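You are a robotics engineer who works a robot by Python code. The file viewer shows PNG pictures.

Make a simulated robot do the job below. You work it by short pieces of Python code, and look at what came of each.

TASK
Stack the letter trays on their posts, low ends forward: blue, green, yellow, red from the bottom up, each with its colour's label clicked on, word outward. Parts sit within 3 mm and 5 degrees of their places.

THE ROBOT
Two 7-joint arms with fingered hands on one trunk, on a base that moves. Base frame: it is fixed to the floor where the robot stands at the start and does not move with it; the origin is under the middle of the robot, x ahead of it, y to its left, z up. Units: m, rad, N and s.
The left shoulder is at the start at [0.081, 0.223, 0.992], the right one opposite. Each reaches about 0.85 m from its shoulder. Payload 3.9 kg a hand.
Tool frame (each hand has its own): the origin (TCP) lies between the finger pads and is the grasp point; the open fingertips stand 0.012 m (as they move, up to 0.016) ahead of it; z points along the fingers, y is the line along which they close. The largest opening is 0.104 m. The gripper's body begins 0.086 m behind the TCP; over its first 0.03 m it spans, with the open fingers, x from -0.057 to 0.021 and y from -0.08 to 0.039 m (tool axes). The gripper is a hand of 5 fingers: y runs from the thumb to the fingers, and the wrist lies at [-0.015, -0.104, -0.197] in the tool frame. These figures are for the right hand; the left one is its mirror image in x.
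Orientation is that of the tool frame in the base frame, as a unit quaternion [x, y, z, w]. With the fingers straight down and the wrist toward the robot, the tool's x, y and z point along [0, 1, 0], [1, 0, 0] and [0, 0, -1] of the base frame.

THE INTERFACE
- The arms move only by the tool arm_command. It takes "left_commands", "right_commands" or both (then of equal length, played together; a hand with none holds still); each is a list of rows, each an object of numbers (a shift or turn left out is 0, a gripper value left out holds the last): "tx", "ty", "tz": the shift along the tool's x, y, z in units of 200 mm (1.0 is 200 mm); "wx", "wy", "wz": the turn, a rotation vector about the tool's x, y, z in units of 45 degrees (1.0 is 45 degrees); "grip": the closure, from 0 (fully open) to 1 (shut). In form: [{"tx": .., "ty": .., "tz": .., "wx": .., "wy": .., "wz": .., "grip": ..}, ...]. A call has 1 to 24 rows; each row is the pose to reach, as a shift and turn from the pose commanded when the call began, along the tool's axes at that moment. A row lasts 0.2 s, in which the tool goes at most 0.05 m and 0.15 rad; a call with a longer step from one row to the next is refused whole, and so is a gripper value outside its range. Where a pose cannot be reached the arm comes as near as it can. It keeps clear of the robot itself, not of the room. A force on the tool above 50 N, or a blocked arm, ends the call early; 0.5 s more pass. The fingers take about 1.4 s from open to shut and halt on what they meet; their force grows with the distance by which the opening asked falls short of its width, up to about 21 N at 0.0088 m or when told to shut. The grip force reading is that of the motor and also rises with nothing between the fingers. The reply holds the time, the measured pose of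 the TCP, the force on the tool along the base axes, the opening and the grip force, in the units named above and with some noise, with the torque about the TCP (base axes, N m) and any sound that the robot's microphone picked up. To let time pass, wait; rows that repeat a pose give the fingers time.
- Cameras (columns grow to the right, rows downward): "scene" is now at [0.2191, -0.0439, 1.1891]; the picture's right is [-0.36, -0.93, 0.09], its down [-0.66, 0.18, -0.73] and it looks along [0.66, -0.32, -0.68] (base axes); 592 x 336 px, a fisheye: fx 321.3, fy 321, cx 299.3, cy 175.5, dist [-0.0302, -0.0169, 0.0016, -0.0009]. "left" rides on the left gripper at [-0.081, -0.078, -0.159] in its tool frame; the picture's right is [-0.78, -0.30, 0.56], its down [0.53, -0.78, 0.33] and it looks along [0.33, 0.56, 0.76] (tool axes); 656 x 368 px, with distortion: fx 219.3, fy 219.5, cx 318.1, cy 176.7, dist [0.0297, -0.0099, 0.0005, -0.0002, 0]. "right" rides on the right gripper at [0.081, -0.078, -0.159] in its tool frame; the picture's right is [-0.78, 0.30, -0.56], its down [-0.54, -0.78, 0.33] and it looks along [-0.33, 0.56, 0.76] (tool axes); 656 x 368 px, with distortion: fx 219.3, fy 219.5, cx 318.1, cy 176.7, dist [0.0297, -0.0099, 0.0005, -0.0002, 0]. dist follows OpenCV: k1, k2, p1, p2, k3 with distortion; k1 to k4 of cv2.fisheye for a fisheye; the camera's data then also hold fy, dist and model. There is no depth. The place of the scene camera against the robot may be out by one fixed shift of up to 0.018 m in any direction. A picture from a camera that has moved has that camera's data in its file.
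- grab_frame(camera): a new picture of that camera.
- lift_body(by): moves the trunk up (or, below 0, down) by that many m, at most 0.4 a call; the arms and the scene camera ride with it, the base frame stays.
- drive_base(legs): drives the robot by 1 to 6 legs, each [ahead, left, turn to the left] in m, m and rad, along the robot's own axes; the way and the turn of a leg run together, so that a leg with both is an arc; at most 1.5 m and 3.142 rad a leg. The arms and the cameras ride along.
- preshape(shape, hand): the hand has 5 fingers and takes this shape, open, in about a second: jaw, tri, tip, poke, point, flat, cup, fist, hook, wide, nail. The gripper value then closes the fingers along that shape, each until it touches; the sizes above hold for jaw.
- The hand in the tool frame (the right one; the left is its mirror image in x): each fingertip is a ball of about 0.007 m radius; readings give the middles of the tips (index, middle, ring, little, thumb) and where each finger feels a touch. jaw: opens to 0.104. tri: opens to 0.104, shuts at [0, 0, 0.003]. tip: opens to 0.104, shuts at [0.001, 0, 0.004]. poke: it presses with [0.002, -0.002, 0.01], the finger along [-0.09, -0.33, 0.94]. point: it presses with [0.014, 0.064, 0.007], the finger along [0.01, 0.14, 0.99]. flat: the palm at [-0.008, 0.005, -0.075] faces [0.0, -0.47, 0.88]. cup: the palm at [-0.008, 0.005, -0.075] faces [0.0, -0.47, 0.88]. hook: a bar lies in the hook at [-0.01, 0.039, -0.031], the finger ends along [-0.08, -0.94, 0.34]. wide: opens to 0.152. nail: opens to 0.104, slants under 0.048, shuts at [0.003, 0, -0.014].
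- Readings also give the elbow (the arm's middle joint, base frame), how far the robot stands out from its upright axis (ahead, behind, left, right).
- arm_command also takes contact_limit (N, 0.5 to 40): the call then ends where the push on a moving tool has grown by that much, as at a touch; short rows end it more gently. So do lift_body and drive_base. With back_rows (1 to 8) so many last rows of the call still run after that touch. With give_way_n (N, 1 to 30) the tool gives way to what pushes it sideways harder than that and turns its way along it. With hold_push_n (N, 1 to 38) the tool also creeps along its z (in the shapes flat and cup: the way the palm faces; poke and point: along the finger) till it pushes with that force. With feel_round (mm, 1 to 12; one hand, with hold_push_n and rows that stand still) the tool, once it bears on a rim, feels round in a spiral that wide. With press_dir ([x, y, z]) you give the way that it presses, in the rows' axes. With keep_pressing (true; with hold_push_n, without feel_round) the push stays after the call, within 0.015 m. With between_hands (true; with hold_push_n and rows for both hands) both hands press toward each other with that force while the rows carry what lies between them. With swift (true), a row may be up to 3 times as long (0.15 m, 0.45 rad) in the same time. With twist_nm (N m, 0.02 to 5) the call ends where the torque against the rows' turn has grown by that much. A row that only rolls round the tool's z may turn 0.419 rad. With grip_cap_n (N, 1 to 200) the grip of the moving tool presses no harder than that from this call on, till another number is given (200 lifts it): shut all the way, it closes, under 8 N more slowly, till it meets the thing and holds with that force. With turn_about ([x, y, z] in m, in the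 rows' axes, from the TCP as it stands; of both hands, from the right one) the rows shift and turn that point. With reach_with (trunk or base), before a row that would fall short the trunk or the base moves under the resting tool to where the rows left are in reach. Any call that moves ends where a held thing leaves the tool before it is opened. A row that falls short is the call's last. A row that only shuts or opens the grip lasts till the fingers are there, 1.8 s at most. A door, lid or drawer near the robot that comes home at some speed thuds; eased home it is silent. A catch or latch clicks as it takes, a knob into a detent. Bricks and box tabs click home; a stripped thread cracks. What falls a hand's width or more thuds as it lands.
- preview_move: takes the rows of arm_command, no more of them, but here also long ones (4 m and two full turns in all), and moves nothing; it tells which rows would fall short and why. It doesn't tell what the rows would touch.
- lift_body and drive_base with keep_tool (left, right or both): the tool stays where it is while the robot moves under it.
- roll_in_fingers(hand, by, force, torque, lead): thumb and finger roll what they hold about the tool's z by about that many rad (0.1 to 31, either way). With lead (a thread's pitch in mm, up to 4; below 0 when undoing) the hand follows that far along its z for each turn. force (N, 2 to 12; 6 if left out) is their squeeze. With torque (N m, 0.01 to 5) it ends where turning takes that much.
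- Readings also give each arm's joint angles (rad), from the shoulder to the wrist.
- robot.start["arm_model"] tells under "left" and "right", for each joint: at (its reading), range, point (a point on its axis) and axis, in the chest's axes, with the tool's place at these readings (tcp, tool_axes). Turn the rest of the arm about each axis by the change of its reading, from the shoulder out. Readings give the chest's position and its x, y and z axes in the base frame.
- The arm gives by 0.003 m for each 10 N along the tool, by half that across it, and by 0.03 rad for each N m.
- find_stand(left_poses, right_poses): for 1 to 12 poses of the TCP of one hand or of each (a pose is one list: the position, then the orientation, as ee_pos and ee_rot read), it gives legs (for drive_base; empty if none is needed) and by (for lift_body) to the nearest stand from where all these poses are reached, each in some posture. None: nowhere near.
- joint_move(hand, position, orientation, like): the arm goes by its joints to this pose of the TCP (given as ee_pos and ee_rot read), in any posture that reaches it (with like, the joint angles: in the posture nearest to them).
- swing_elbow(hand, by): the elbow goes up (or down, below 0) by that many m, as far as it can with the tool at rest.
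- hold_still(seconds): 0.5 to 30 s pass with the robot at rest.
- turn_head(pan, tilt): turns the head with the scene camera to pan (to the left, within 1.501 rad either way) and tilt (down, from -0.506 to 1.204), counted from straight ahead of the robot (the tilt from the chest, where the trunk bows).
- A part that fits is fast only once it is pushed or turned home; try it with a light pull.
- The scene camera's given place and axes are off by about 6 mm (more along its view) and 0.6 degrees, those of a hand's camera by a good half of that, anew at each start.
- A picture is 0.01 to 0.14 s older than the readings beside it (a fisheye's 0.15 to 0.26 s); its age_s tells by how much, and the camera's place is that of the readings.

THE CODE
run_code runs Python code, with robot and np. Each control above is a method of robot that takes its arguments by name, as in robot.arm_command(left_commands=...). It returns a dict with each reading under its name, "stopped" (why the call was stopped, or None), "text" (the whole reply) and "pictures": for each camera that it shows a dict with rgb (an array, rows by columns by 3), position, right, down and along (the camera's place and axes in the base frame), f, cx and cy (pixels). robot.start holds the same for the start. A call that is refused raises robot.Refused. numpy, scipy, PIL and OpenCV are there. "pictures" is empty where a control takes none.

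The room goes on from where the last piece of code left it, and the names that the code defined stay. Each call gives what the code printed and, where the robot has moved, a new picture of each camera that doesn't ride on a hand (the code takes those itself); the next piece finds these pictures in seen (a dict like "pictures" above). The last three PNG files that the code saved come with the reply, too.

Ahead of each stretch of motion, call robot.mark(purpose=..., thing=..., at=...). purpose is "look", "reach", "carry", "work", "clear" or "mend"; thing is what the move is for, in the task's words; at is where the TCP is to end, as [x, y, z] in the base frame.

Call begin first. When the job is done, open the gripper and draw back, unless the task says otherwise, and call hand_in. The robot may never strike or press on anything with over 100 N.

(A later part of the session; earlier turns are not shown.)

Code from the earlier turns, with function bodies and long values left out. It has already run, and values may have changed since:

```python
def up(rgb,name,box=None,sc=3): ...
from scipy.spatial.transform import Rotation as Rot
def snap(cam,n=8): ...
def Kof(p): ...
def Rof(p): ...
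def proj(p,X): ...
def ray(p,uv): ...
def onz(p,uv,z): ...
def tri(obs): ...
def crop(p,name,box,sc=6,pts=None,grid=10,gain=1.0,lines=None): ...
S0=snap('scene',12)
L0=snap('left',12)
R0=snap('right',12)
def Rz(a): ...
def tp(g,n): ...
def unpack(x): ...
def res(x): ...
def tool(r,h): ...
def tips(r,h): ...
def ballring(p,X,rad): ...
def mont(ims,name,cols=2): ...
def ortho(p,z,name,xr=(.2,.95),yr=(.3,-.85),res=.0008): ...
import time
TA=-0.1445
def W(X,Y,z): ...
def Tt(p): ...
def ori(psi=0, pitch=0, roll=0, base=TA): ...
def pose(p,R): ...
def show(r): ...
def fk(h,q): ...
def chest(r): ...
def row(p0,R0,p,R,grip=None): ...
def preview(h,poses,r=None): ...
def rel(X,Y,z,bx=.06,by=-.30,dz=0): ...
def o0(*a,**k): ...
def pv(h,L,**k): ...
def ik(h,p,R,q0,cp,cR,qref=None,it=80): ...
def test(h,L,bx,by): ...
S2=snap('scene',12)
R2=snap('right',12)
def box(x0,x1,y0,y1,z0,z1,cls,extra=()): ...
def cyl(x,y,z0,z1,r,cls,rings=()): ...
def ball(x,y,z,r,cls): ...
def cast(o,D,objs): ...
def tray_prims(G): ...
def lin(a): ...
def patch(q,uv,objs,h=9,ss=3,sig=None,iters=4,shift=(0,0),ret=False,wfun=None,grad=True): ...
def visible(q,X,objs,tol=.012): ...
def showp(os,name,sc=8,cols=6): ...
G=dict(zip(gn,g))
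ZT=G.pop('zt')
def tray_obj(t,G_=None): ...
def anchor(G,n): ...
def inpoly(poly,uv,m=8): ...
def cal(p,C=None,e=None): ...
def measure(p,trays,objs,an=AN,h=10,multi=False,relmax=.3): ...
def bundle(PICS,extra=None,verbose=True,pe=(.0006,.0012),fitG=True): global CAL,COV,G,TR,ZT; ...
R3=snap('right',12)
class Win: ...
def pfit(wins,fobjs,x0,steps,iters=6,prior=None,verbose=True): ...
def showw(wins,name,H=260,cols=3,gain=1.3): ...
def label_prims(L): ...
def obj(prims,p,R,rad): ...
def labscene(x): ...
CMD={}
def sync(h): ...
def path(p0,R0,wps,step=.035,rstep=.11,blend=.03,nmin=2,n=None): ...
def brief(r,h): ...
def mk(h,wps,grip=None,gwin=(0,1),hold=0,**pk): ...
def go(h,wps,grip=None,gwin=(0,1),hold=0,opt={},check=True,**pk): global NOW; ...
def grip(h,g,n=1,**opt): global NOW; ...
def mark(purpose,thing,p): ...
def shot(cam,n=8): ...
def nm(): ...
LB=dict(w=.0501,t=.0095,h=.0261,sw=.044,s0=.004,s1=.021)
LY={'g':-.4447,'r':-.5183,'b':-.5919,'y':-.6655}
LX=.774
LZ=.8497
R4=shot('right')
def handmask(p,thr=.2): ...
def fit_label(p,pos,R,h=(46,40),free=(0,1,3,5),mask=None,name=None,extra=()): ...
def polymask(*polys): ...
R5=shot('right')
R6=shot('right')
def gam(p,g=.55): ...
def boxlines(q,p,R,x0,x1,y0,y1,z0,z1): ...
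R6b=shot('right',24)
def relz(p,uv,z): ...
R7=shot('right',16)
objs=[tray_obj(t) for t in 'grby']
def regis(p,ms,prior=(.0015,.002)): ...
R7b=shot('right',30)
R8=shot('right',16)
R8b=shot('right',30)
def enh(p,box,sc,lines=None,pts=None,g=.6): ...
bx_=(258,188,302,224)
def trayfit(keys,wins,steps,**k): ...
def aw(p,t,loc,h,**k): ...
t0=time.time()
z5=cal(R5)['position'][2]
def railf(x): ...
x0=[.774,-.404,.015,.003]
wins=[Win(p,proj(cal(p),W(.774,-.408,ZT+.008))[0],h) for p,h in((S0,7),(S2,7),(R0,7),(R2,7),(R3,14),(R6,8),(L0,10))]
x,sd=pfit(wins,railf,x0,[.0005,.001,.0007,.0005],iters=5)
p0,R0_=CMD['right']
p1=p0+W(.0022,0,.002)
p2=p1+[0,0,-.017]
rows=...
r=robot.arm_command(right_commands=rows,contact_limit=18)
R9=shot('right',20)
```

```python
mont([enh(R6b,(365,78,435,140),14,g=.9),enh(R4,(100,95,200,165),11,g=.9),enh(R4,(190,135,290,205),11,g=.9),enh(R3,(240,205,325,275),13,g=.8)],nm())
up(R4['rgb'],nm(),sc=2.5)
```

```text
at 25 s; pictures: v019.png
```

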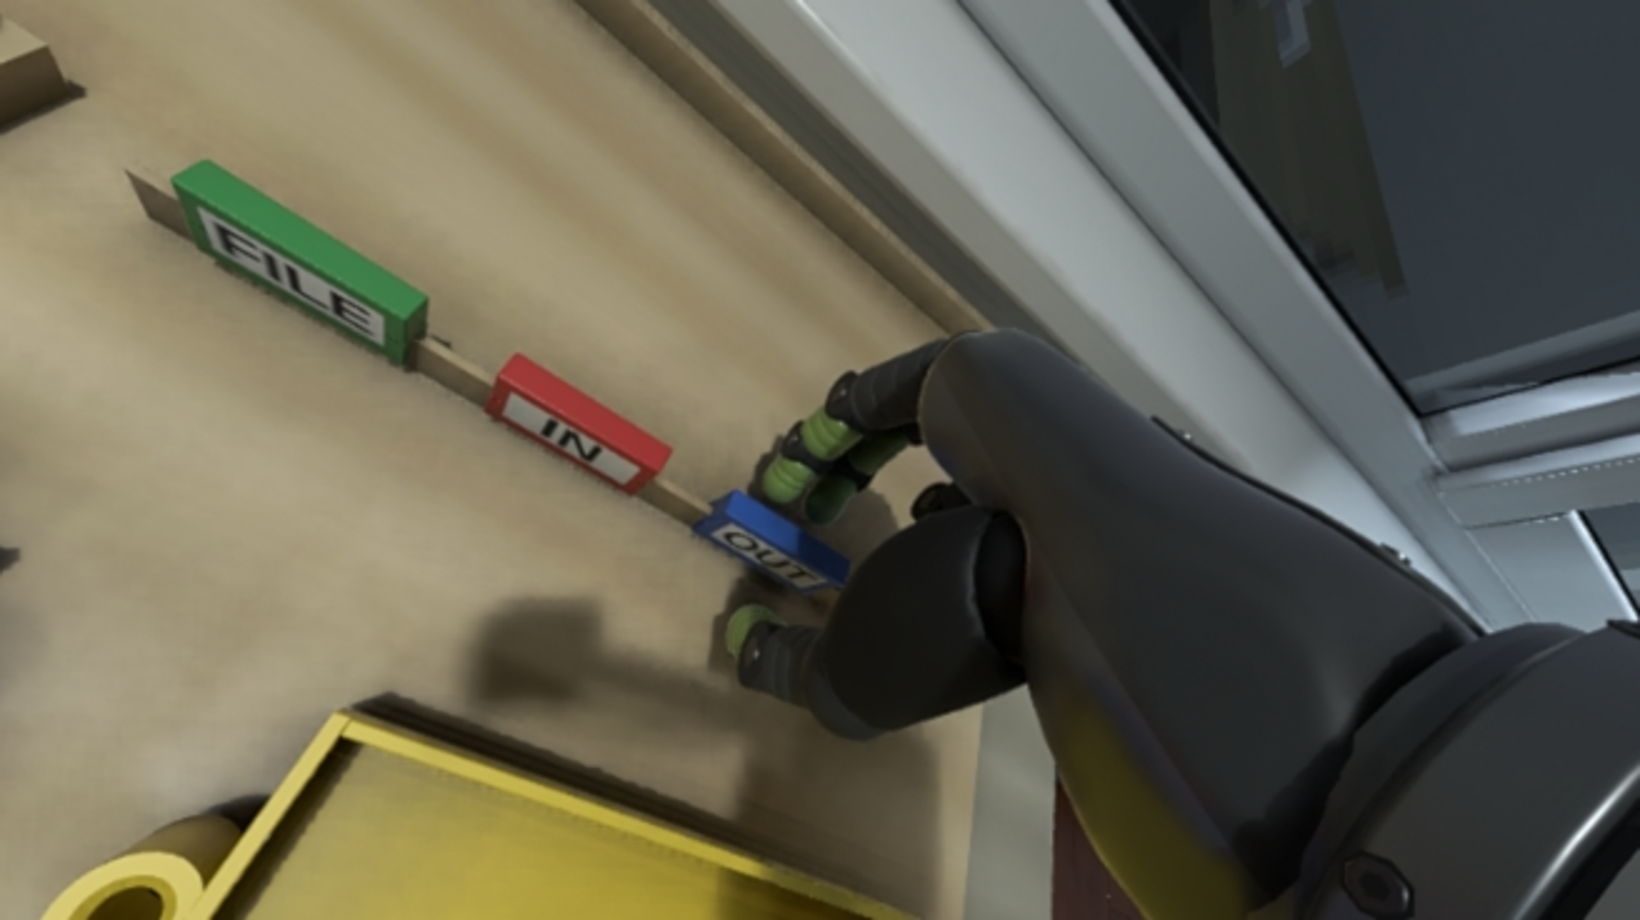

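View /workdir/runs/start0/v018.png

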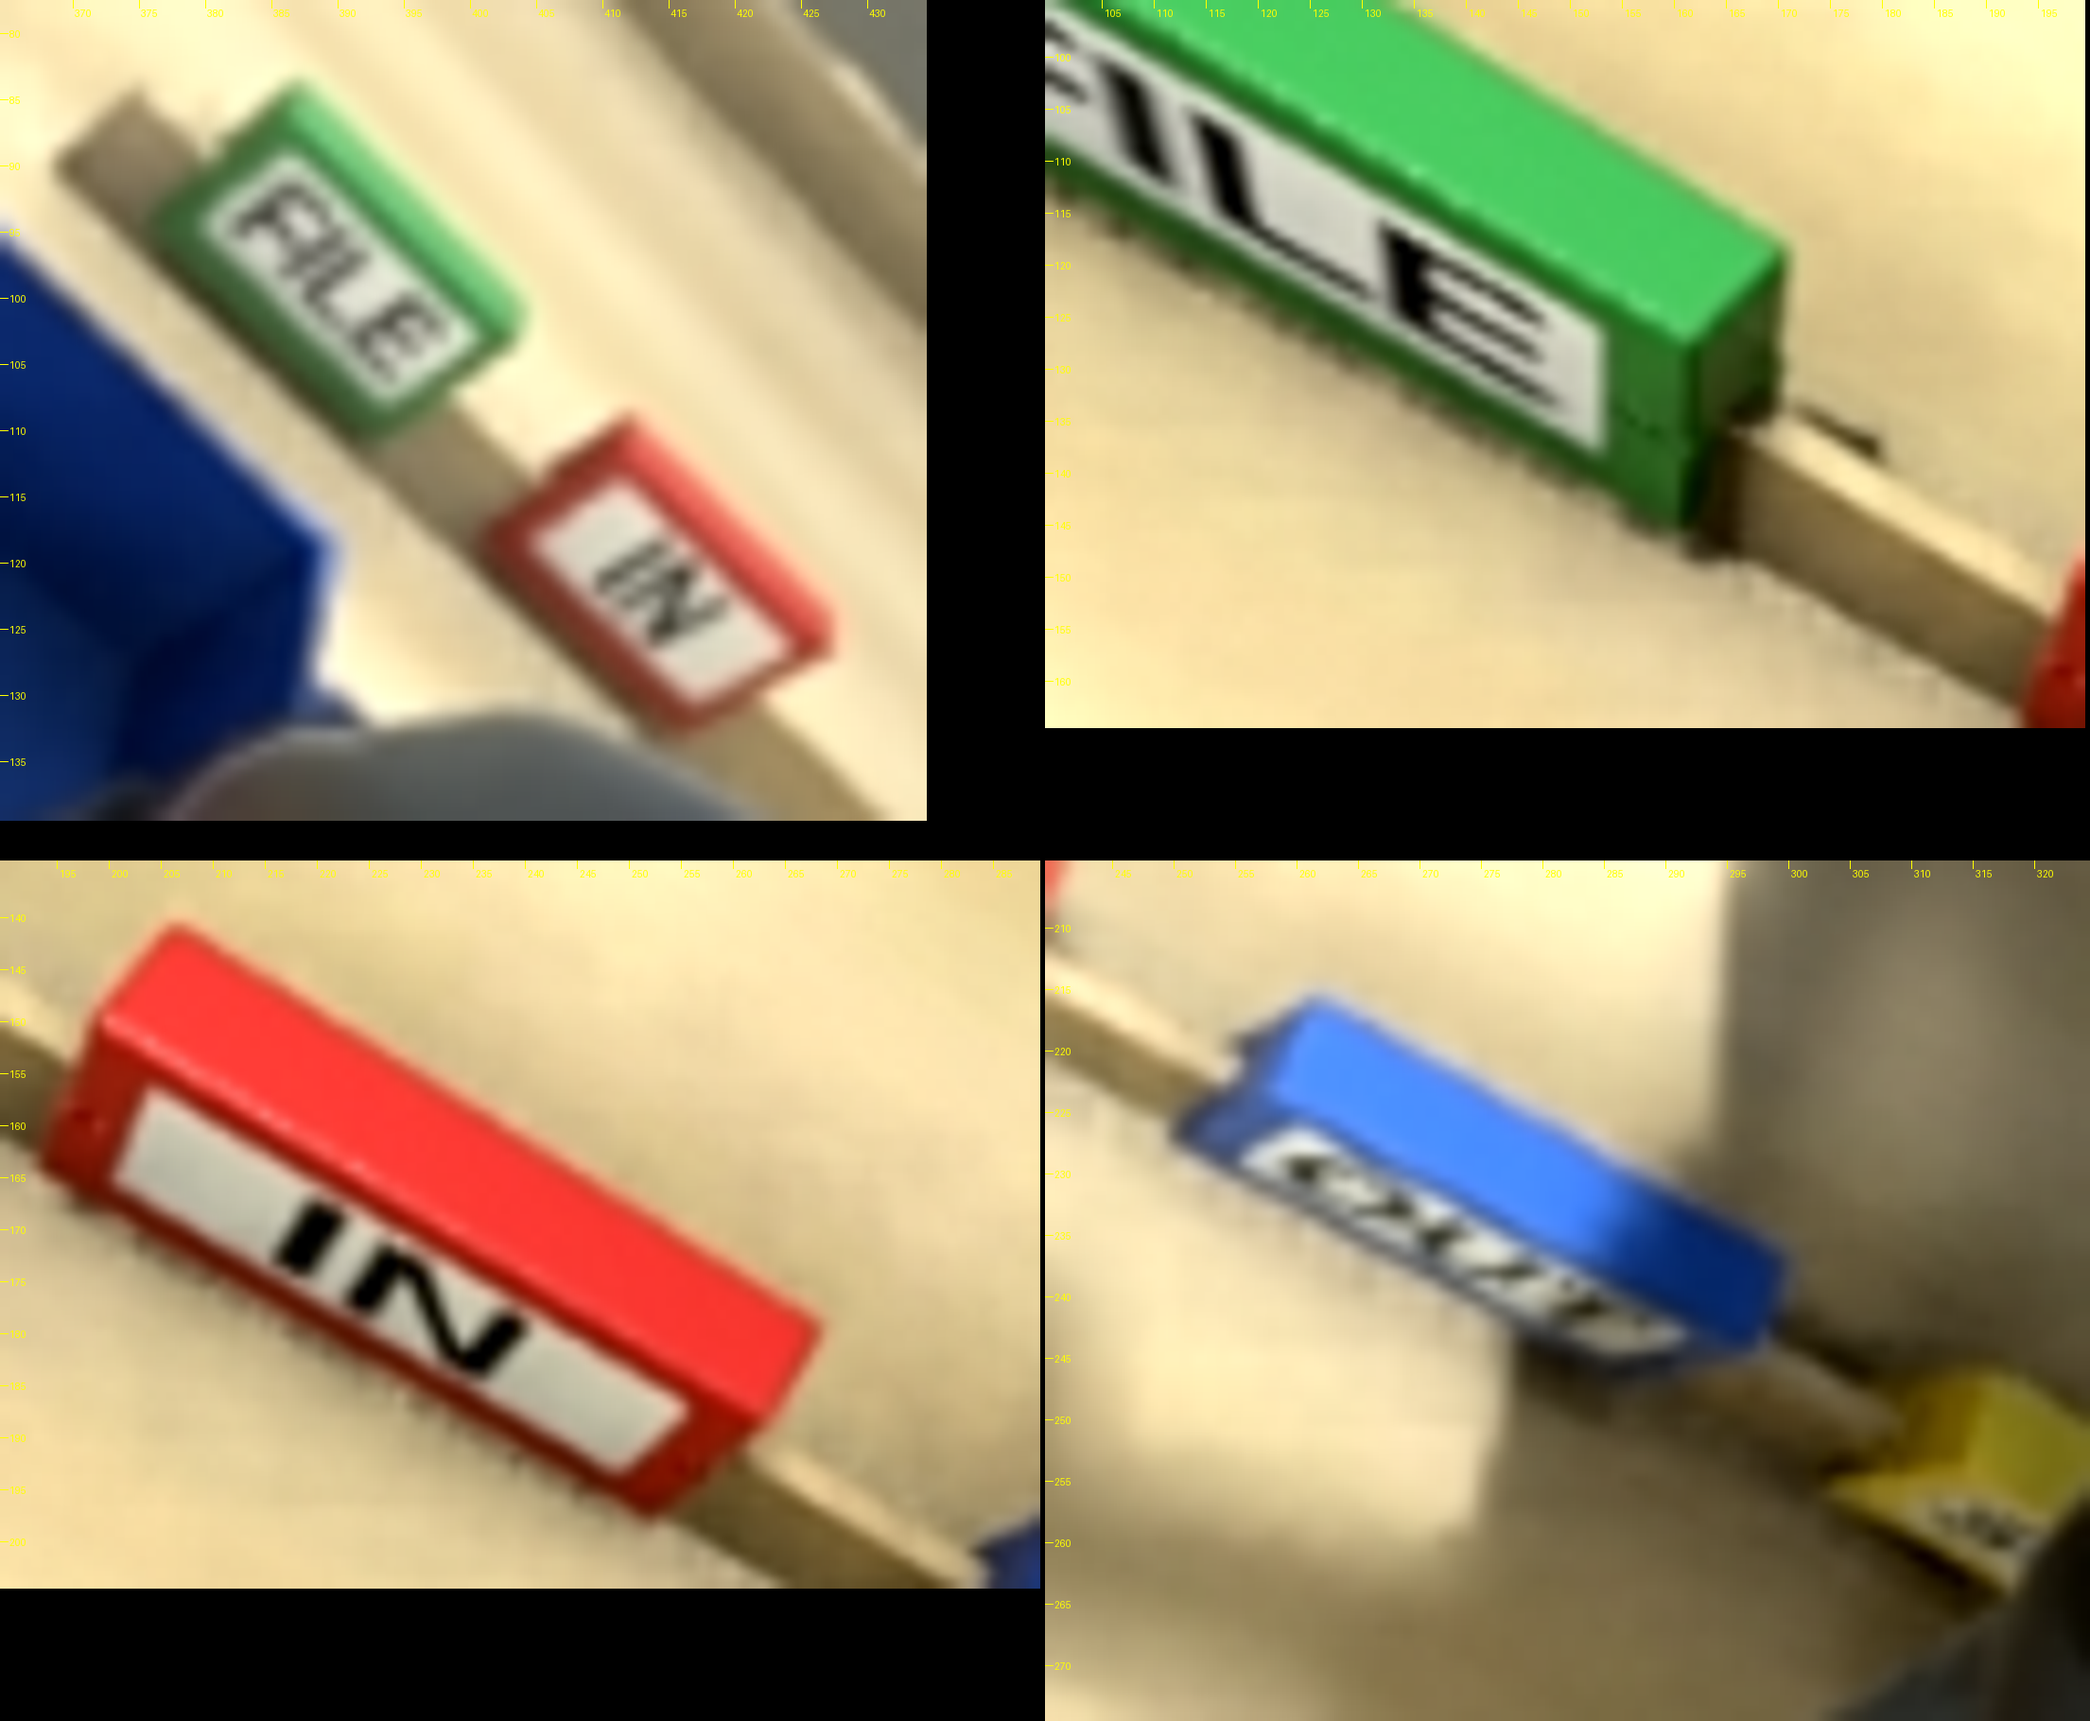

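```python
mont([enh(R4,(145,108,190,158),18,g=.6),enh(R3,(148,150,188,190),20,g=.6)],nm())
```

```text
at 25 s; pictures: v020.png
```

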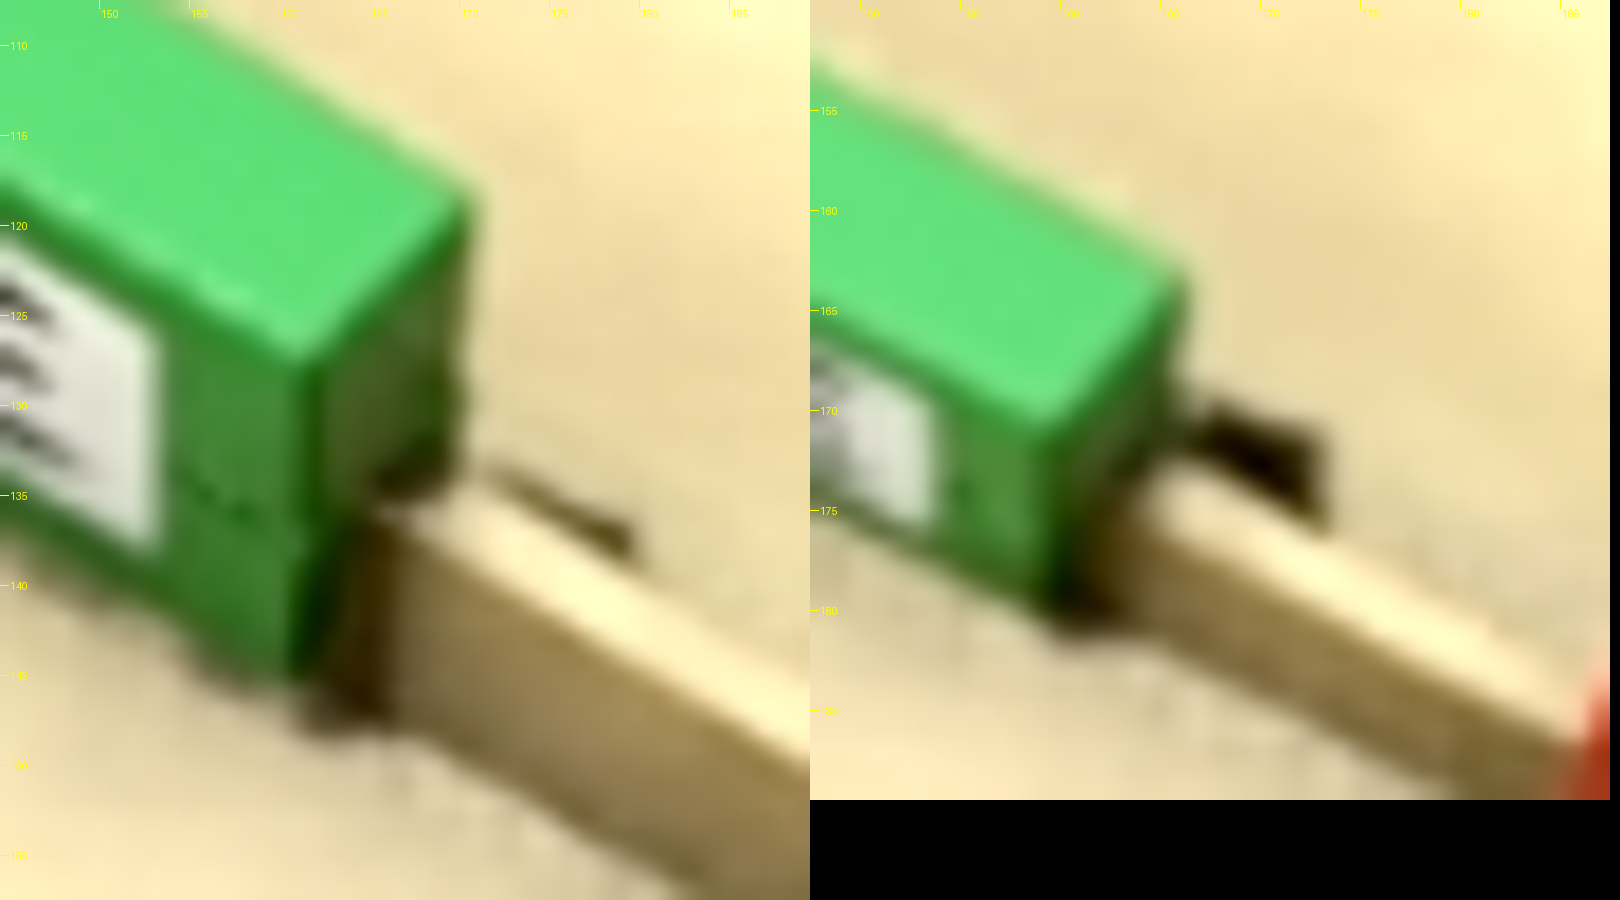

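```python
p0,R0_=CMD['right'];mark('mend','blue label',p0+[0,0,.004])
r=go('right',[(p0+[0,0,.004],ori(0))],check=False)
print(r['right_fingertips'])
R10=shot('right',30);enh(R10,(240,170,345,240),14).save(nm())
def label_prims(L):
    w,t,h,hh,sl=L['w'],L['t'],L['h'],L['hh'],L['sl']
    return [box(-t/2,t/2,-w/2,w/2,-hh,0,0),box(-t/2,-sl/2,-w/2,w/2,-h,-hh+1e-4,0),box(sl/2,t/2,-w/2,w/2,-h,-hh+1e-4,3),box(-t/2-5e-5,0,-L['sw']/2,L['sw']/2,-L['s1'],-L['s0'],2)]
LB.update(h=.023,hh=.011,sl=.004,sw=.040,s0=.004,s1=.019)
for p in (R4,R5):
    p['m']=measure(p,'y',objs,multi=True,h=16,relmax=.4);print([(m[0],m[1],m[4].round(2),round(m[5],2)) for m in p['m']])
keys=['w','t','h','sw','s0','s1']
pp=[(R4,'g',(60,48),2),(R4,'r',(46,36),2),(R6,'g',(18,18),3),(R6,'r',(18,18),3),(R3,'g',(44,32),2),(R3,'r',(36,28),2)]
def f(x):
    L=dict(LB);L.update(zip(keys,x[:6]));P=label_prims(L);out=[]
    for k,(p,t,h,ss) in enumerate(pp):
        X=x[7+2*k];Y=x[8+2*k];out.append([obj(P,W(X,Y,x[6]),Rz(TA),.05),obj([box(-.0015,.0015,-.06,.06 if t=='r' else .039,0,.016,0)],W(X,Y,ZT),Rz(TA),.07)])
    return tuple(out)
x0=np.r_[[LB[k] for k in keys],LZ,np.concatenate([[.774,LY[t]] for p,t,h,ss in pp])]
o=f(x0);wins=[Win(p,proj(cal(p),o[k][0]['p']-[0,0,.01])[0],h,ss=ss).near(o[k],lambda I:I//1000==1,6 if ss==2 else 4) for k,(p,t,h,ss) in enumerate(pp)]
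t0=time.time();x,sd=pfit(wins,f,x0,[.0005]*len(x0),iters=3);print(x*1000,sd*1000,time.time()-t0);showw(wins,nm(),H=220,cols=2)
```

```text
right t 25.5 T [ 458.2 -353.3  856.1] rot [-0.1  0.1 -0.2] F [-0.  -0.6 -0.5] M [0.   0.   0.04] w 0.0104 gf 21.0 elb [ 0.38 -0.66  0.99] stop None
   > right_touch: [[0.0081, 0.0086, 0.003], [-0.009, 0.0101, 0.003], -, -, [-0.0013, 0.0001, 0.0019]]
   > right joints allow a turn about the tool's z of: [1.222, -4.538]
[[0.01, 0.0138, 0.0026], [-0.0082, 0.0149, 0.0025], [-0.0251, -0.0038, -0.0659], [-0.0365, -0.0058, -0.0696], [-0.001, -0.0044, 0.0015]]
[('y', 'blt', array([ 2.41, -2.1 ]), np.float64(0.3))]
[('y', 'blt', array([ 2.42, -2.1 ]), np.float64(0.28))]
it 2 rms [np.float64(0.0617), np.float64(0.0639), np.float64(0.0597), np.float64(0.0629), np.float64(0.0433), np.float64(0.0451)]
[  49.9234    9.1813   27.2944   40.79      4.4309   20.9394  850.4627  773.9591 -444.5772  774.126  -518.2391  773.6266 -446.6851  773.585  -520.1531
  773.0042 -444.3307  773.1529 -517.919 ] [0.4734 0.1274 0.3733 0.4289 0.304  0.4448 0.2412 0.125  0.3022 0.1541 0.3673 0.5495 0.6948 0.5027 0.7146 0.1508 0.3823 0.1747 0.4373] 37.959174394607544
at 26 s; pictures: scene, v021.png, v022.png
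```

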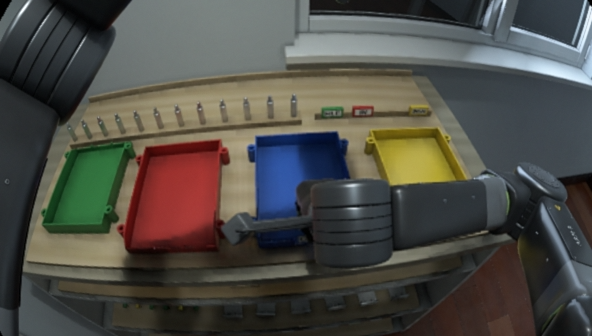

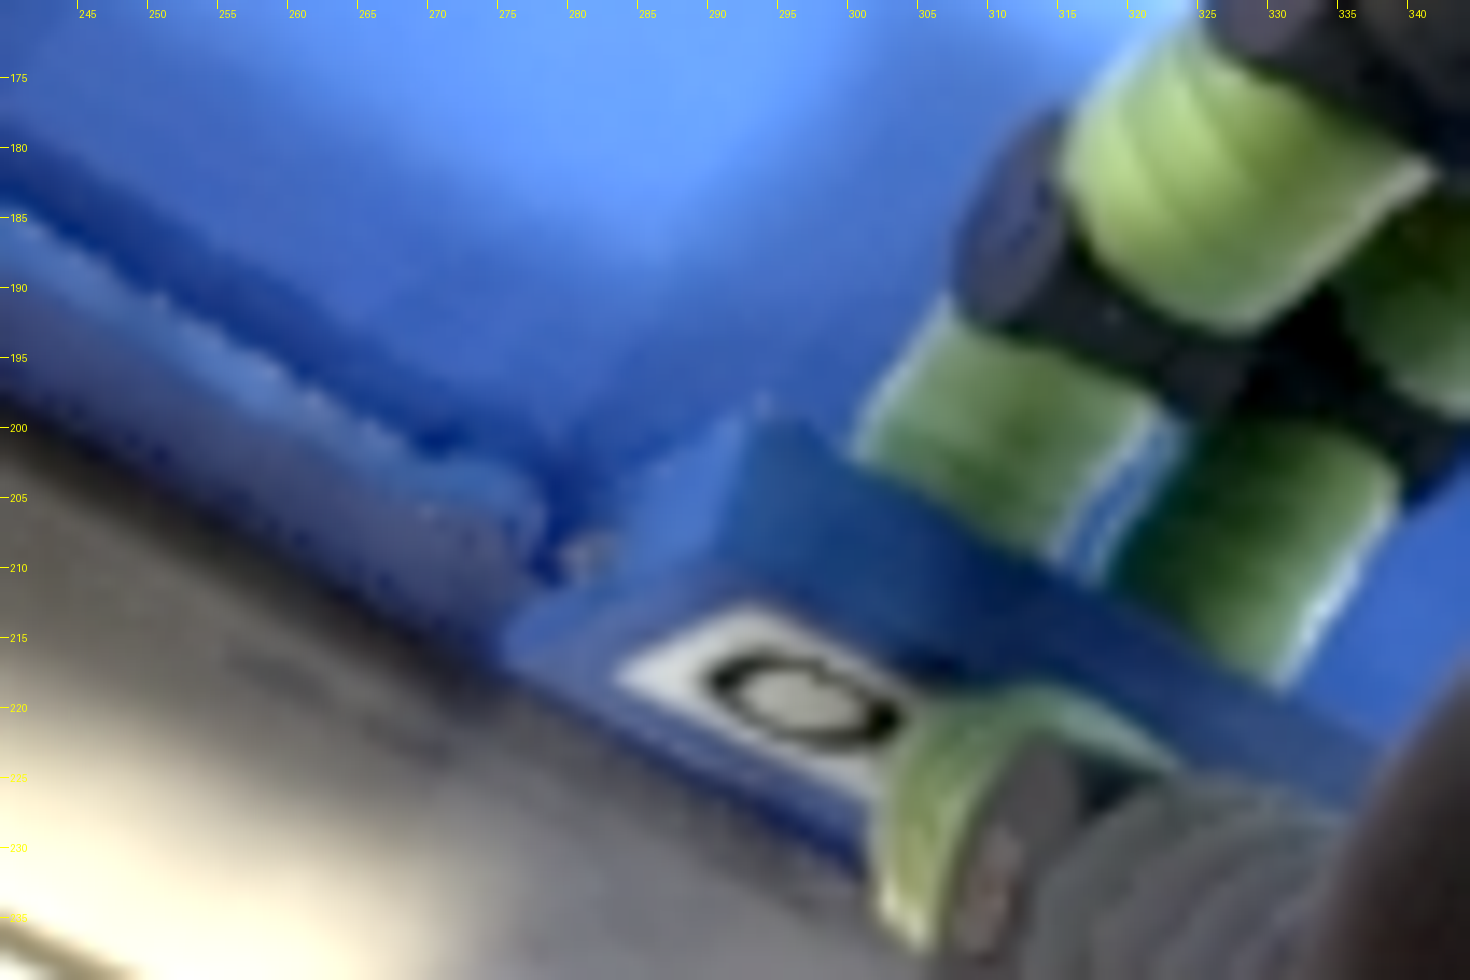

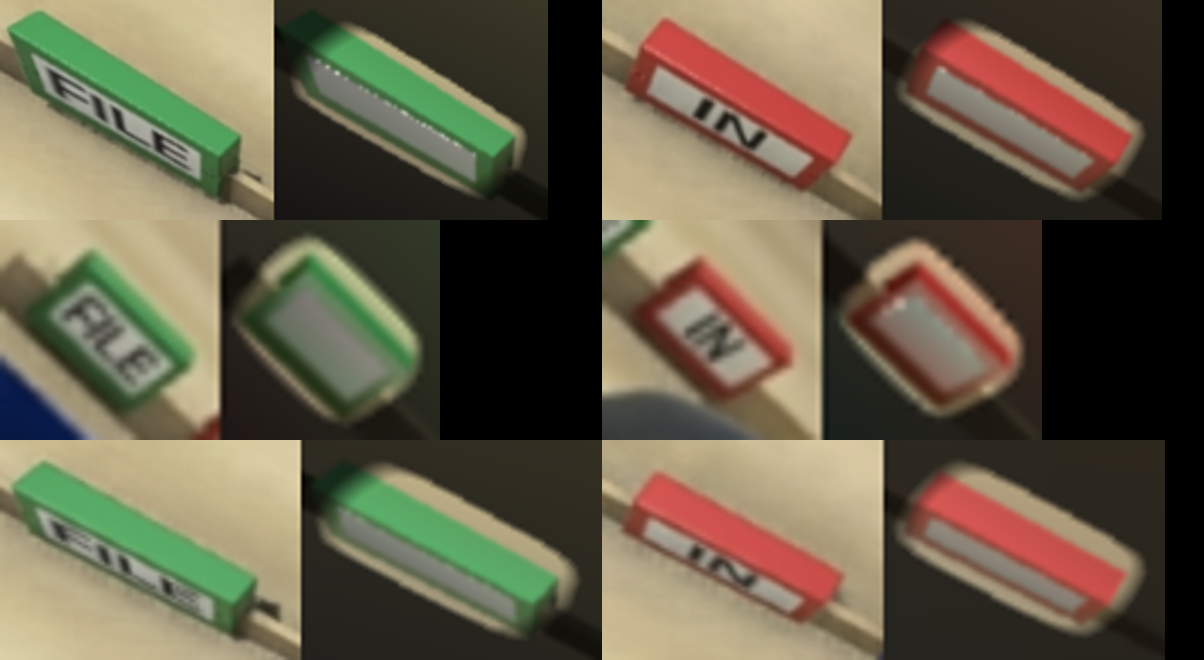

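```python
LB.update(w=.050,t=.0092,h=.0253,hh=.012,sl=.004,sw=.0408,s0=.0044,s1=.0209);LZ=.8503
FM=polymask([(300,236),(300.5,225),(306,218.5),(315,217),(324,222),(336,226),(345,205),(400,200),(400,300),(300,300)])
def fit_inhand(p,pos,R,tray=None,name=None,free=(0,1,3,4,5)):
    P=label_prims(LB);free=list(free);q=cal(p);pt,Rt=tool(p['now'],'right')
    fb=[obj([cyl(0,0,-.002,.03,.008,0)],pt+Rt@[x,.013,.002],Rt@Rot.from_euler('x',np.radians(180-25)).as_matrix(),.04) for x in(.0075,-.0095)]
    ex=[tray] if tray else []
    def f(y):
        x=np.zeros(6);x[free]=y;return [obj(P,pos+R@x[:3],R@Rot.from_rotvec(x[3:]).as_matrix(),.05)]+ex+fb
    def m(u,v):
        a=FM(u,v);return a*(1-np.exp(-(((u-296.5)/7.5)**2+((v-218-(u-296.5)*.3)/4.2)**2)**3))
    pg=dict(p);pg['f32']=255*(p['f32']/255)**.6
    w=Win(pg,proj(q,pos-R[:,2]*.01)[0],(46,40),ss=3,mask=m,sig=.6).near(f(np.zeros(len(free))),lambda I:I//1000==1,4)
    st_=np.array([.0004]*3+[.015]*3)[free]
    y,sd=pfit([w],f,np.zeros(len(free)),st_,iters=6,prior=(np.zeros(len(free)),st_*8),verbose=False);o=f(y)[0]
    return o['p'],o['R'],w
ws=[]
for n,p in(('R5',R5),('R7',R7),('R8',R8),('R9',R9),('R10',R10)):
    q=cal(p);pos=q['position']+Rof(q)@(Rof(cal(R5)).T@(W(.7741,-.5925,LZ)-cal(R5)['position']))+(0 if n=='R5' else W(-.001,0,0))
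    a,R,w=fit_inhand(p,pos,Rz(TA),None if n=='R5' else tray_obj('b'));ws.append(w)
    e=np.degrees(Rot.from_matrix(Rz(-TA)@R).as_rotvec())
    ends=[Tt(a+R@[0,s*.025,-.024])*1000 for s in(1,-1)]
    print(n,'top',(Tt(a)*1000).round(1),'rot',e.round(1),'mouth L',ends[0].round(1),'R',ends[1].round(1))
showw(ws,nm(),H=330,cols=2,gain=1.5)
```

```text
R5 top [ 774.8 -591.5  850.3] rot [3.7 1.1 1.6] mouth L [ 773.6 -565.   828. ] R [ 775.  -614.9  824.8]
R7 top [ 456.2 -355.8  860.7] rot [-1.   2.8 -1.9] mouth L [ 455.8 -331.2  836.3] R [ 454.2 -381.2  837.2]
R8 top [ 457.6 -354.   861. ] rot [-0.2  1.7 -0.2] mouth L [ 457.  -329.1  836.9] R [ 456.8 -379.1  837. ]
R9 top [ 458.3 -354.4  860. ] rot [-0.2  2.4  1.7] mouth L [ 456.5 -329.5  836. ] R [ 458.  -379.5  836.1]
R10 top [ 457.9 -353.2  862.3] rot [1.1 2.3 2.7] mouth L [ 455.7 -327.8  838.8] R [ 458.1 -377.7  837.9]
at 26 s; pictures: v023.png
```

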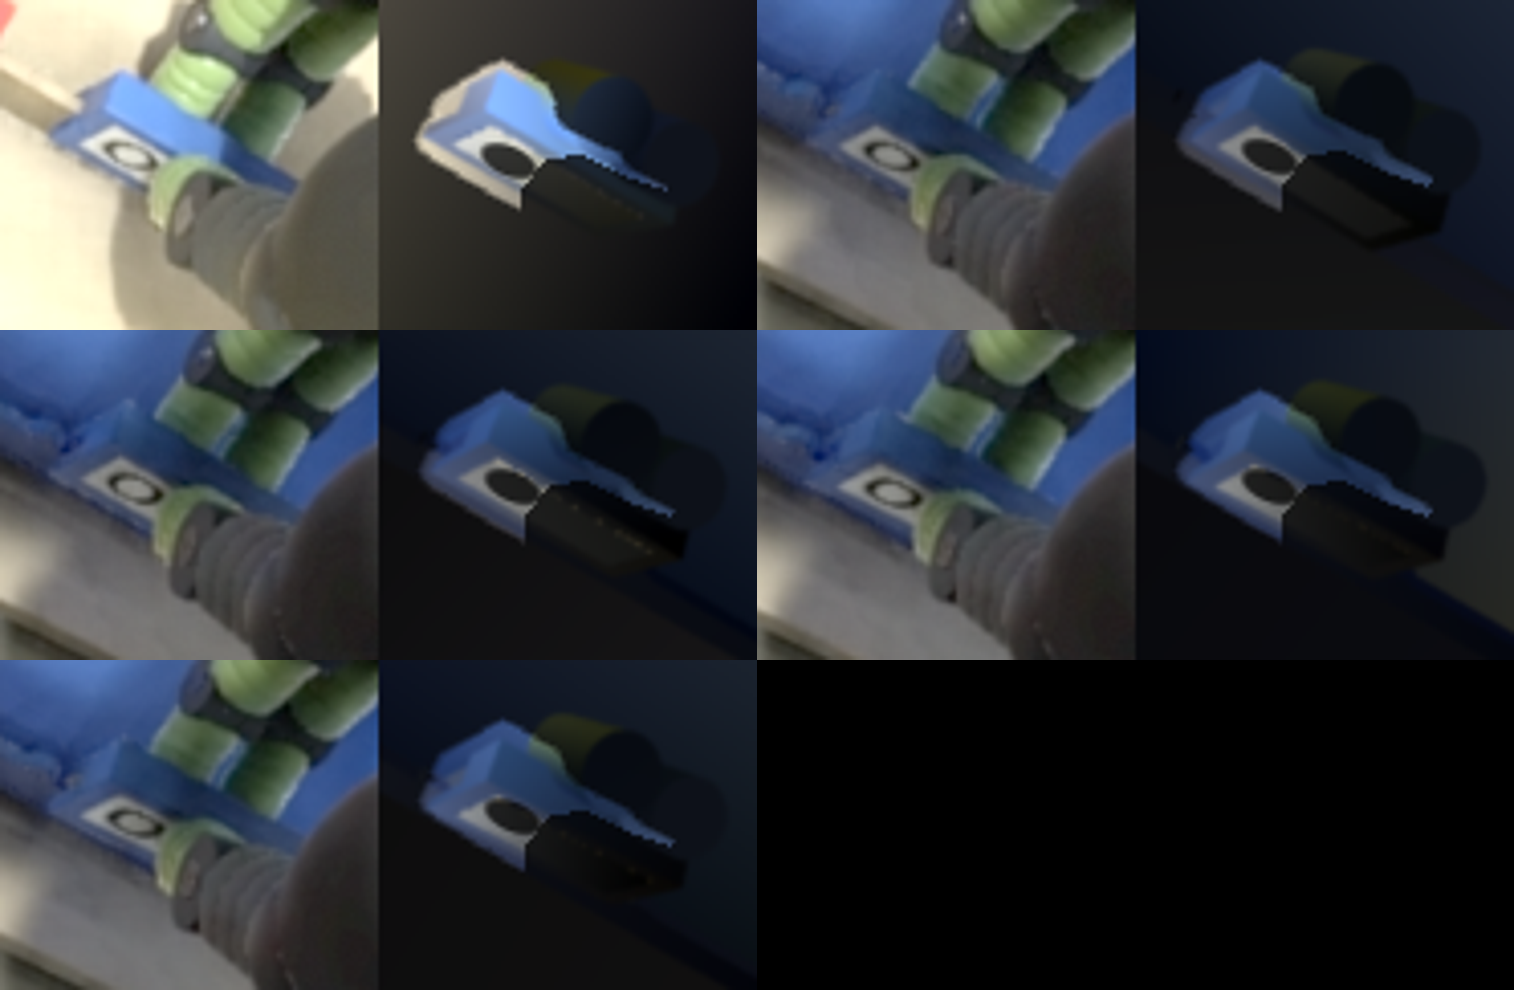

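```python
def fit_lip(p,t,name=None,side=1):
    ob=tray_obj(t);pg=dict(p);pg['f32']=255*(p['f32']/255)**.6;q=cal(p)
    wins=[Win(pg,proj(q,ob['p']+ob['R']@np.array(loc))[0],h,sig=.6) for loc,h in(((G['xf'],side*.05,.012),14),((-G['sx'],side*G['sy'],G['hs']),18),((G['xf'],side*.078,.014),12))]
    def f(x): return [obj(ob['prims'],ob['p']+W(x[0],x[1],0),ob['R'],.16)]
    x,sd=pfit(wins,f,[0,0],[.0003,.0003],iters=5,verbose=False)
    if name: showw(wins,name)
    c=Tt(ob['p']+W(x[0],x[1],0)+ob['R']@[G['xf']+G['t']/2,0,G['hf']]);return c
for n,p in(('R7',R7),('R8',R8),('R9',R9),('R10',R10)): print(n,fit_lip(p,'b',nm() if n=='R10' else None)*1000)
q=cal(R10);dz=q['position'][2]-z5
print('band',Tt(onz(q,[(260,198.7)],ZT+.016)[0]),'sticker b',Tt(onz(q,[(283.2,217.8)],LZ-.021+dz)[0]),'t',Tt(onz(q,[(293,212.5)],LZ-.004+dz)[0]))
print('top back edge',Tt(onz(q,[(294,198.3),(300,202),(314.5,209.3),(330.5,219),(338,222.5)],LZ+dz).T).T*1000)
print('R5 top back edge',Tt(onz(cal(R5),[(294.3,195.5),(300.5,199.5),(312,206.5),(330,218),(337,222.5)],LZ).T).T*1000)
```

```text
R7 [ 457.367  -354.8452  837.9618]
R8 [ 457.8523 -353.6147  837.9618]
R9 [ 456.9605 -353.0523  837.9618]
R10 [ 458.0432 -352.652   837.9618]
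band [ 0.4576 -0.3093  0.8381] sticker b [ 0.4519 -0.3337  0.8414] t [ 0.4529 -0.3335  0.8584]
top back edge [[ 461.9883 -328.1495  862.3975]
 [ 462.0153 -334.0987  862.3975]
 [ 463.3806 -348.5566  862.3975]
 [ 463.6603 -366.0862  862.3975]
 [ 464.6697 -374.4147  862.3975]]
R5 top back edge [[ 779.3307 -566.7567  850.3   ]
 [ 779.2593 -572.9927  850.3   ]
 [ 779.4584 -584.8216  850.3   ]
 [ 779.3583 -604.6084  850.3   ]
 [ 779.299  -612.6917  850.3   ]]
at 26 s; pictures: v024.png
```

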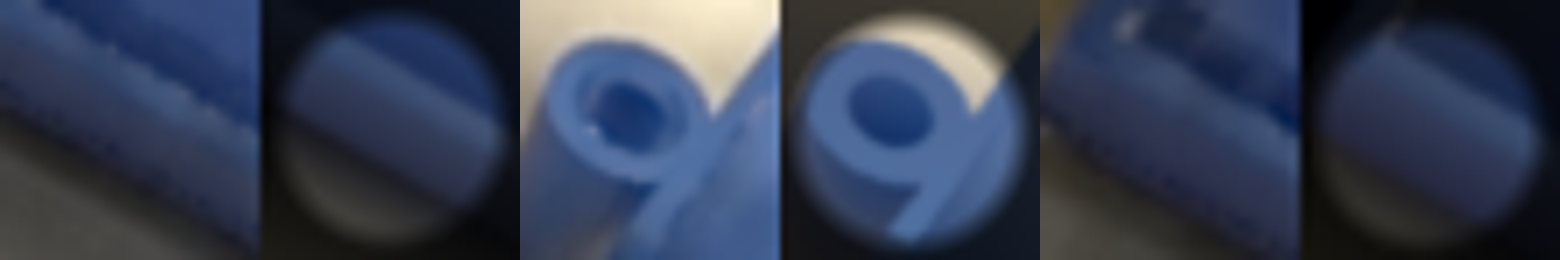

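```python
def wrot(rx,ry,rz): return Rz(TA)@Rot.from_rotvec(np.radians([rx,ry,rz])).as_matrix()@Rz(-TA)
p0,R0_=CMD['right']
r=go('right',[(p0+W(.0007,.0005,0),wrot(0,-2,-3)@R0_)])
R11=shot('right',30);enh(R11,(240,170,345,240),14).save(nm())
print(fit_lip(R11,'b')*1000)
q=cal(R11);a,R,w=fit_inhand(R11,q['position']+Rof(q)@(Rof(cal(R10)).T@(W(.4579,-.3532,.8623)-cal(R10)['position'])),Rz(TA),tray_obj('b'))
print('top',(Tt(a)*1000).round(1),'rot',np.degrees(Rot.from_matrix(Rz(-TA)@R).as_rotvec()).round(1),[(Tt(a+R@[0,s*.025,-.024])*1000).round(1) for s in(1,-1)])
```

```text
right t 26.2 T [ 459.  -353.3  856.5] rot [-0.2 -1.5 -2.8] F [ 0.6 -0.4  0.6] M [-0.02 -0.03  0.03] w 0.0104 gf 21.0 elb [ 0.39 -0.65  0.99] stop None
   > right_touch: [[0.008, 0.0097, 0.0029], [-0.0087, 0.0095, 0.0031], -, -, [-0.001, -0.0001, 0.0028]]
   > right joints allow a turn about the tool's z of: [1.047, -4.712]
[ 457.6069 -353.2386  837.9618]
top [ 458.2 -353.5  862.5] rot [1.8 1.  0.2] [array([ 457.7, -327.7,  839.3]), array([ 457.9, -377.7,  837.7])]
at 26 s; pictures: scene, v025.png
```

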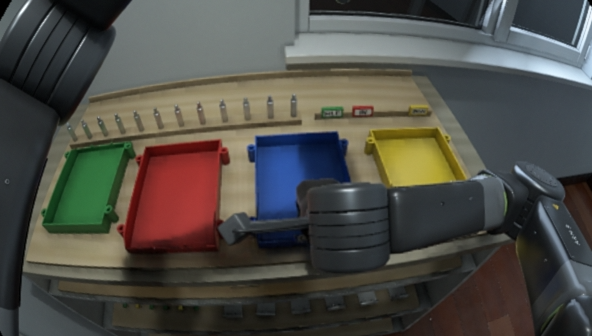

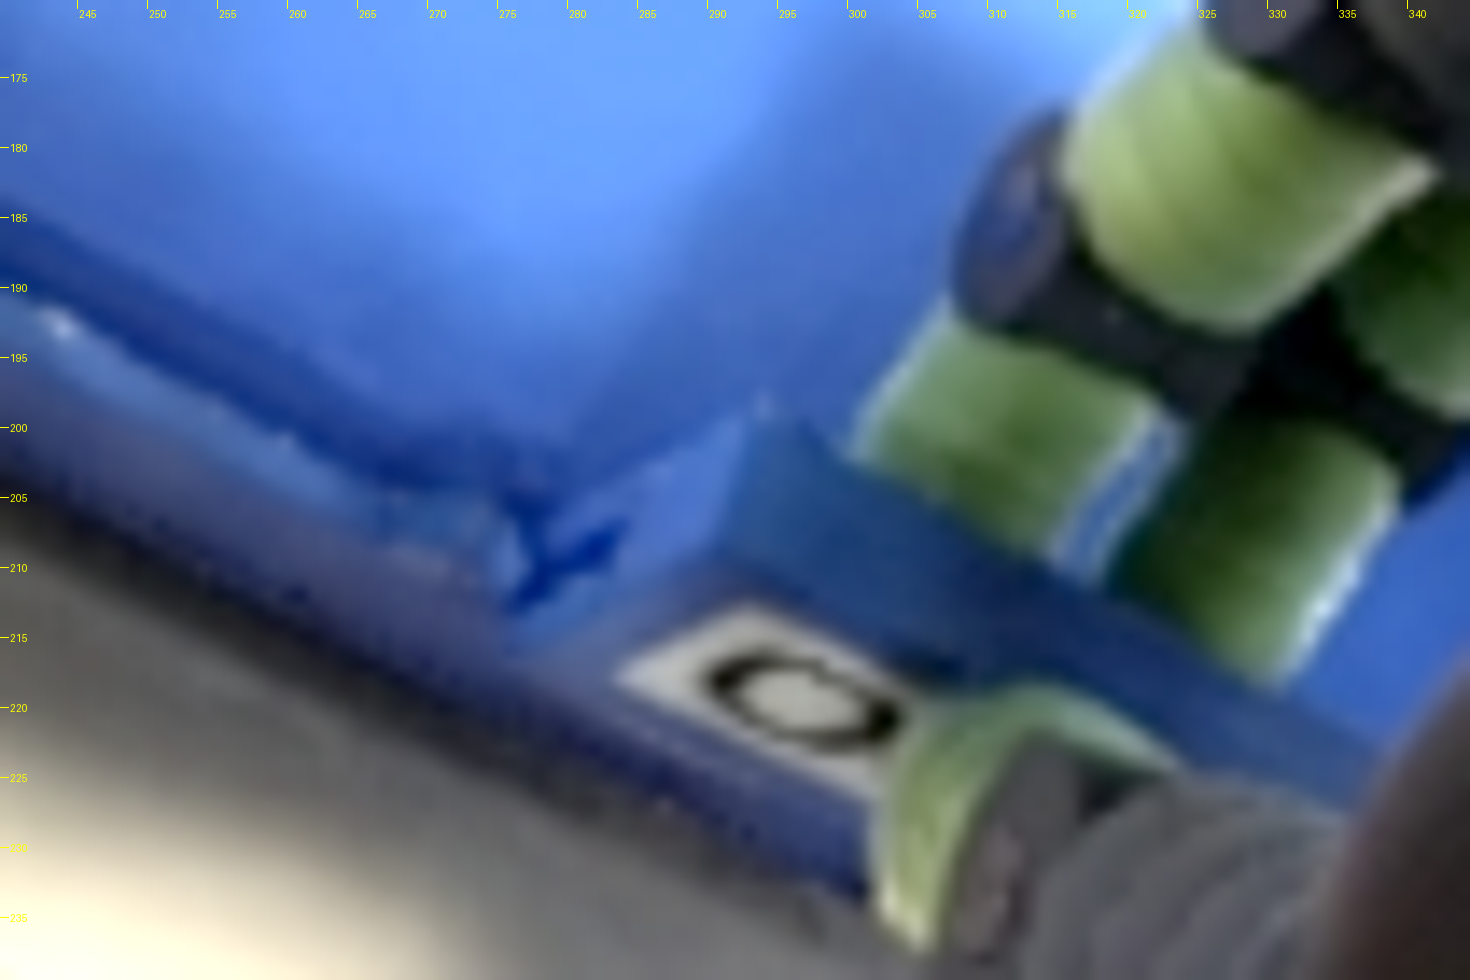

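```python
p0,R0_=CMD['right'];mark('work','blue label',p0-[0,0,.0125])
rows=[row(p0,R0_,p0-[0,0,.002*k],R0_) for k in range(1,11)]
r=robot.arm_command(right_commands=rows,contact_limit=18);NOW=r;sync('right');brief(r,'right')
R12=shot('right',20);enh(R12,(240,170,345,240),14).save(nm())
```

```text
right t 28.5 T [ 458.9 -352.8  840.9] rot [-0.3 -1.9 -2.7] F [-3.1 -1.3 10.8] M [-0.02 -0.08 -0.01] w 0.0108 gf 20.8 elb [ 0.38 -0.66  0.99] stop None
   > right_touch: [[0.0086, 0.0089, 0.0037], [-0.0088, 0.0089, 0.0028], -, -, [-0.0007, -0.0003, 0.002]]
   > right joints allow a turn about the tool's z of: [1.047, -4.712]
   > heard: snap
at 28 s; pictures: scene, v026.png
```

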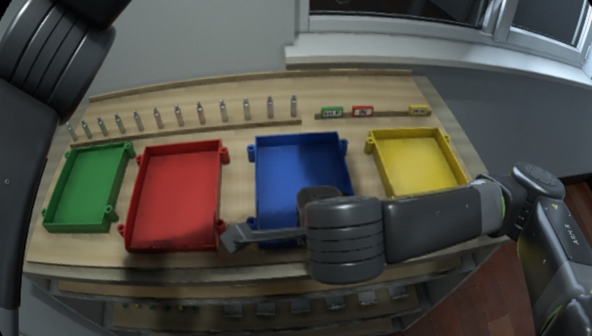

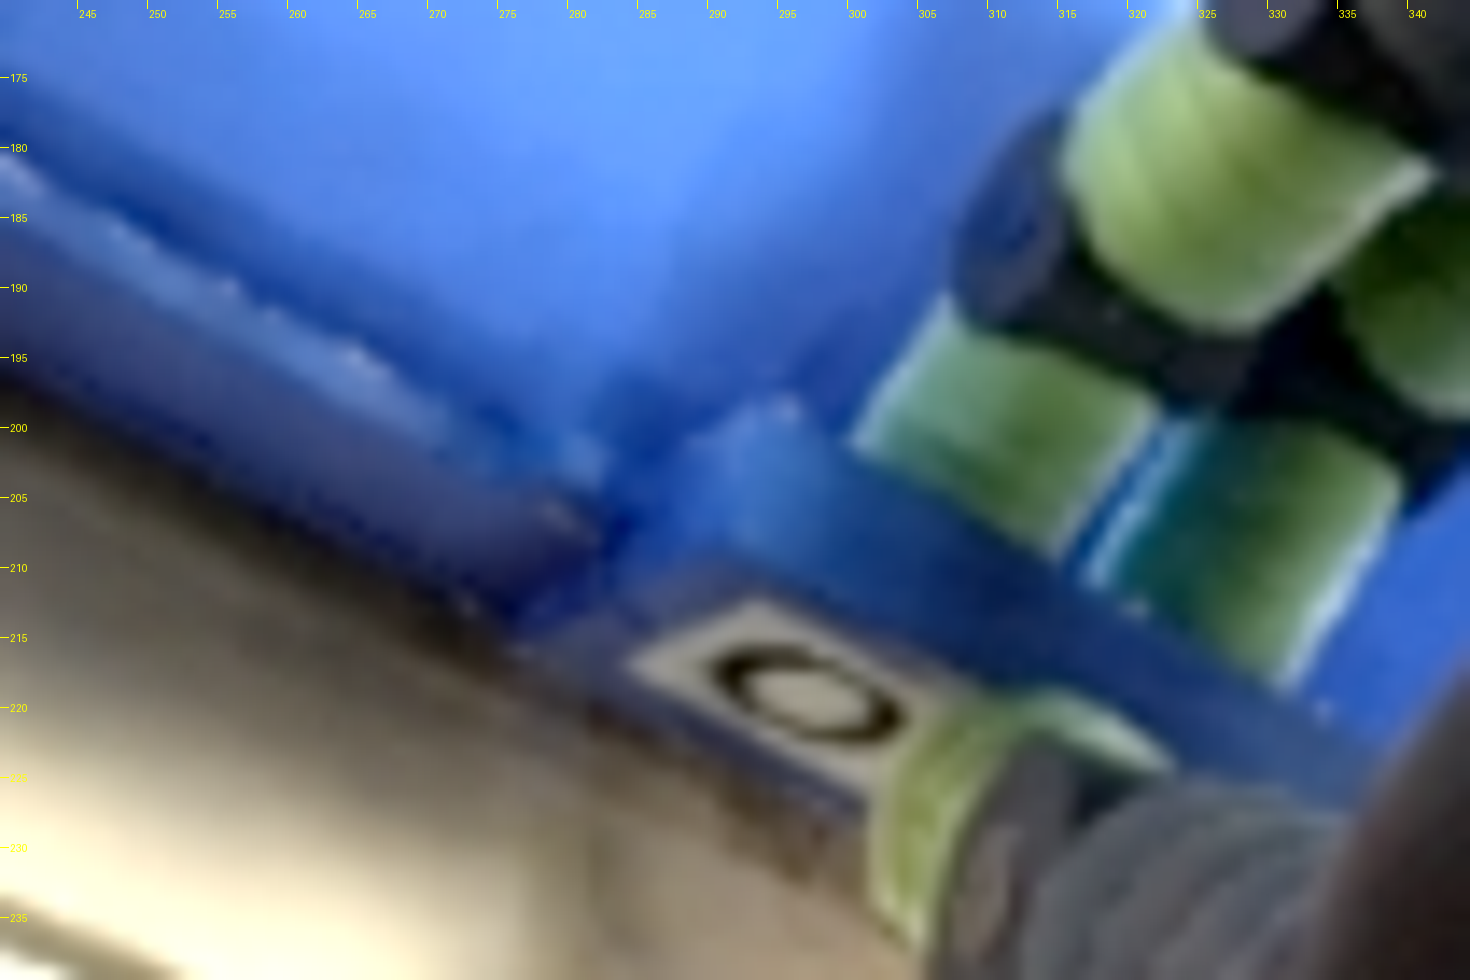

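```python
p0,R0_=CMD['right'];Pc=p0-[0,0,.0043]   # the commanded pose lies below the measured one by the press
mark('work','blue label',p0+[0,0,.004])
rows=[row(Pc,R0_,Pc+[0,0,z],R0_) for z in (.004,.008,.008,.008)]
r=robot.arm_command(right_commands=rows);NOW=r;sync('right');brief(r,'right')
R13=shot('right',12);mont([enh(R12,(200,110,320,240),7),enh(R13,(200,110,320,240),7)],nm())
```

```text
right t 29.3 T [ 457.9 -352.5  842.3] rot [-0.3 -1.4 -2.8] F [-0.5  0.3 -0.9] M [ 0.01 -0.01  0.  ] w 0.0103 gf 21.1 elb [ 0.39 -0.66  0.99] stop None
   > left_mean force: [-0.16, 0.1, 0.06]
   > right_mean force: [-0.23, -0.2, -1.13]
   > right_touch: [[0.0082, 0.0087, 0.0028], [-0.0084, 0.0107, 0.0032], -, -, [-0.0017, -0.0001, 0.0025]]
   > right joints allow a turn about the tool's z of: [1.047, -4.712]
at 29 s; pictures: scene, v027.png
```

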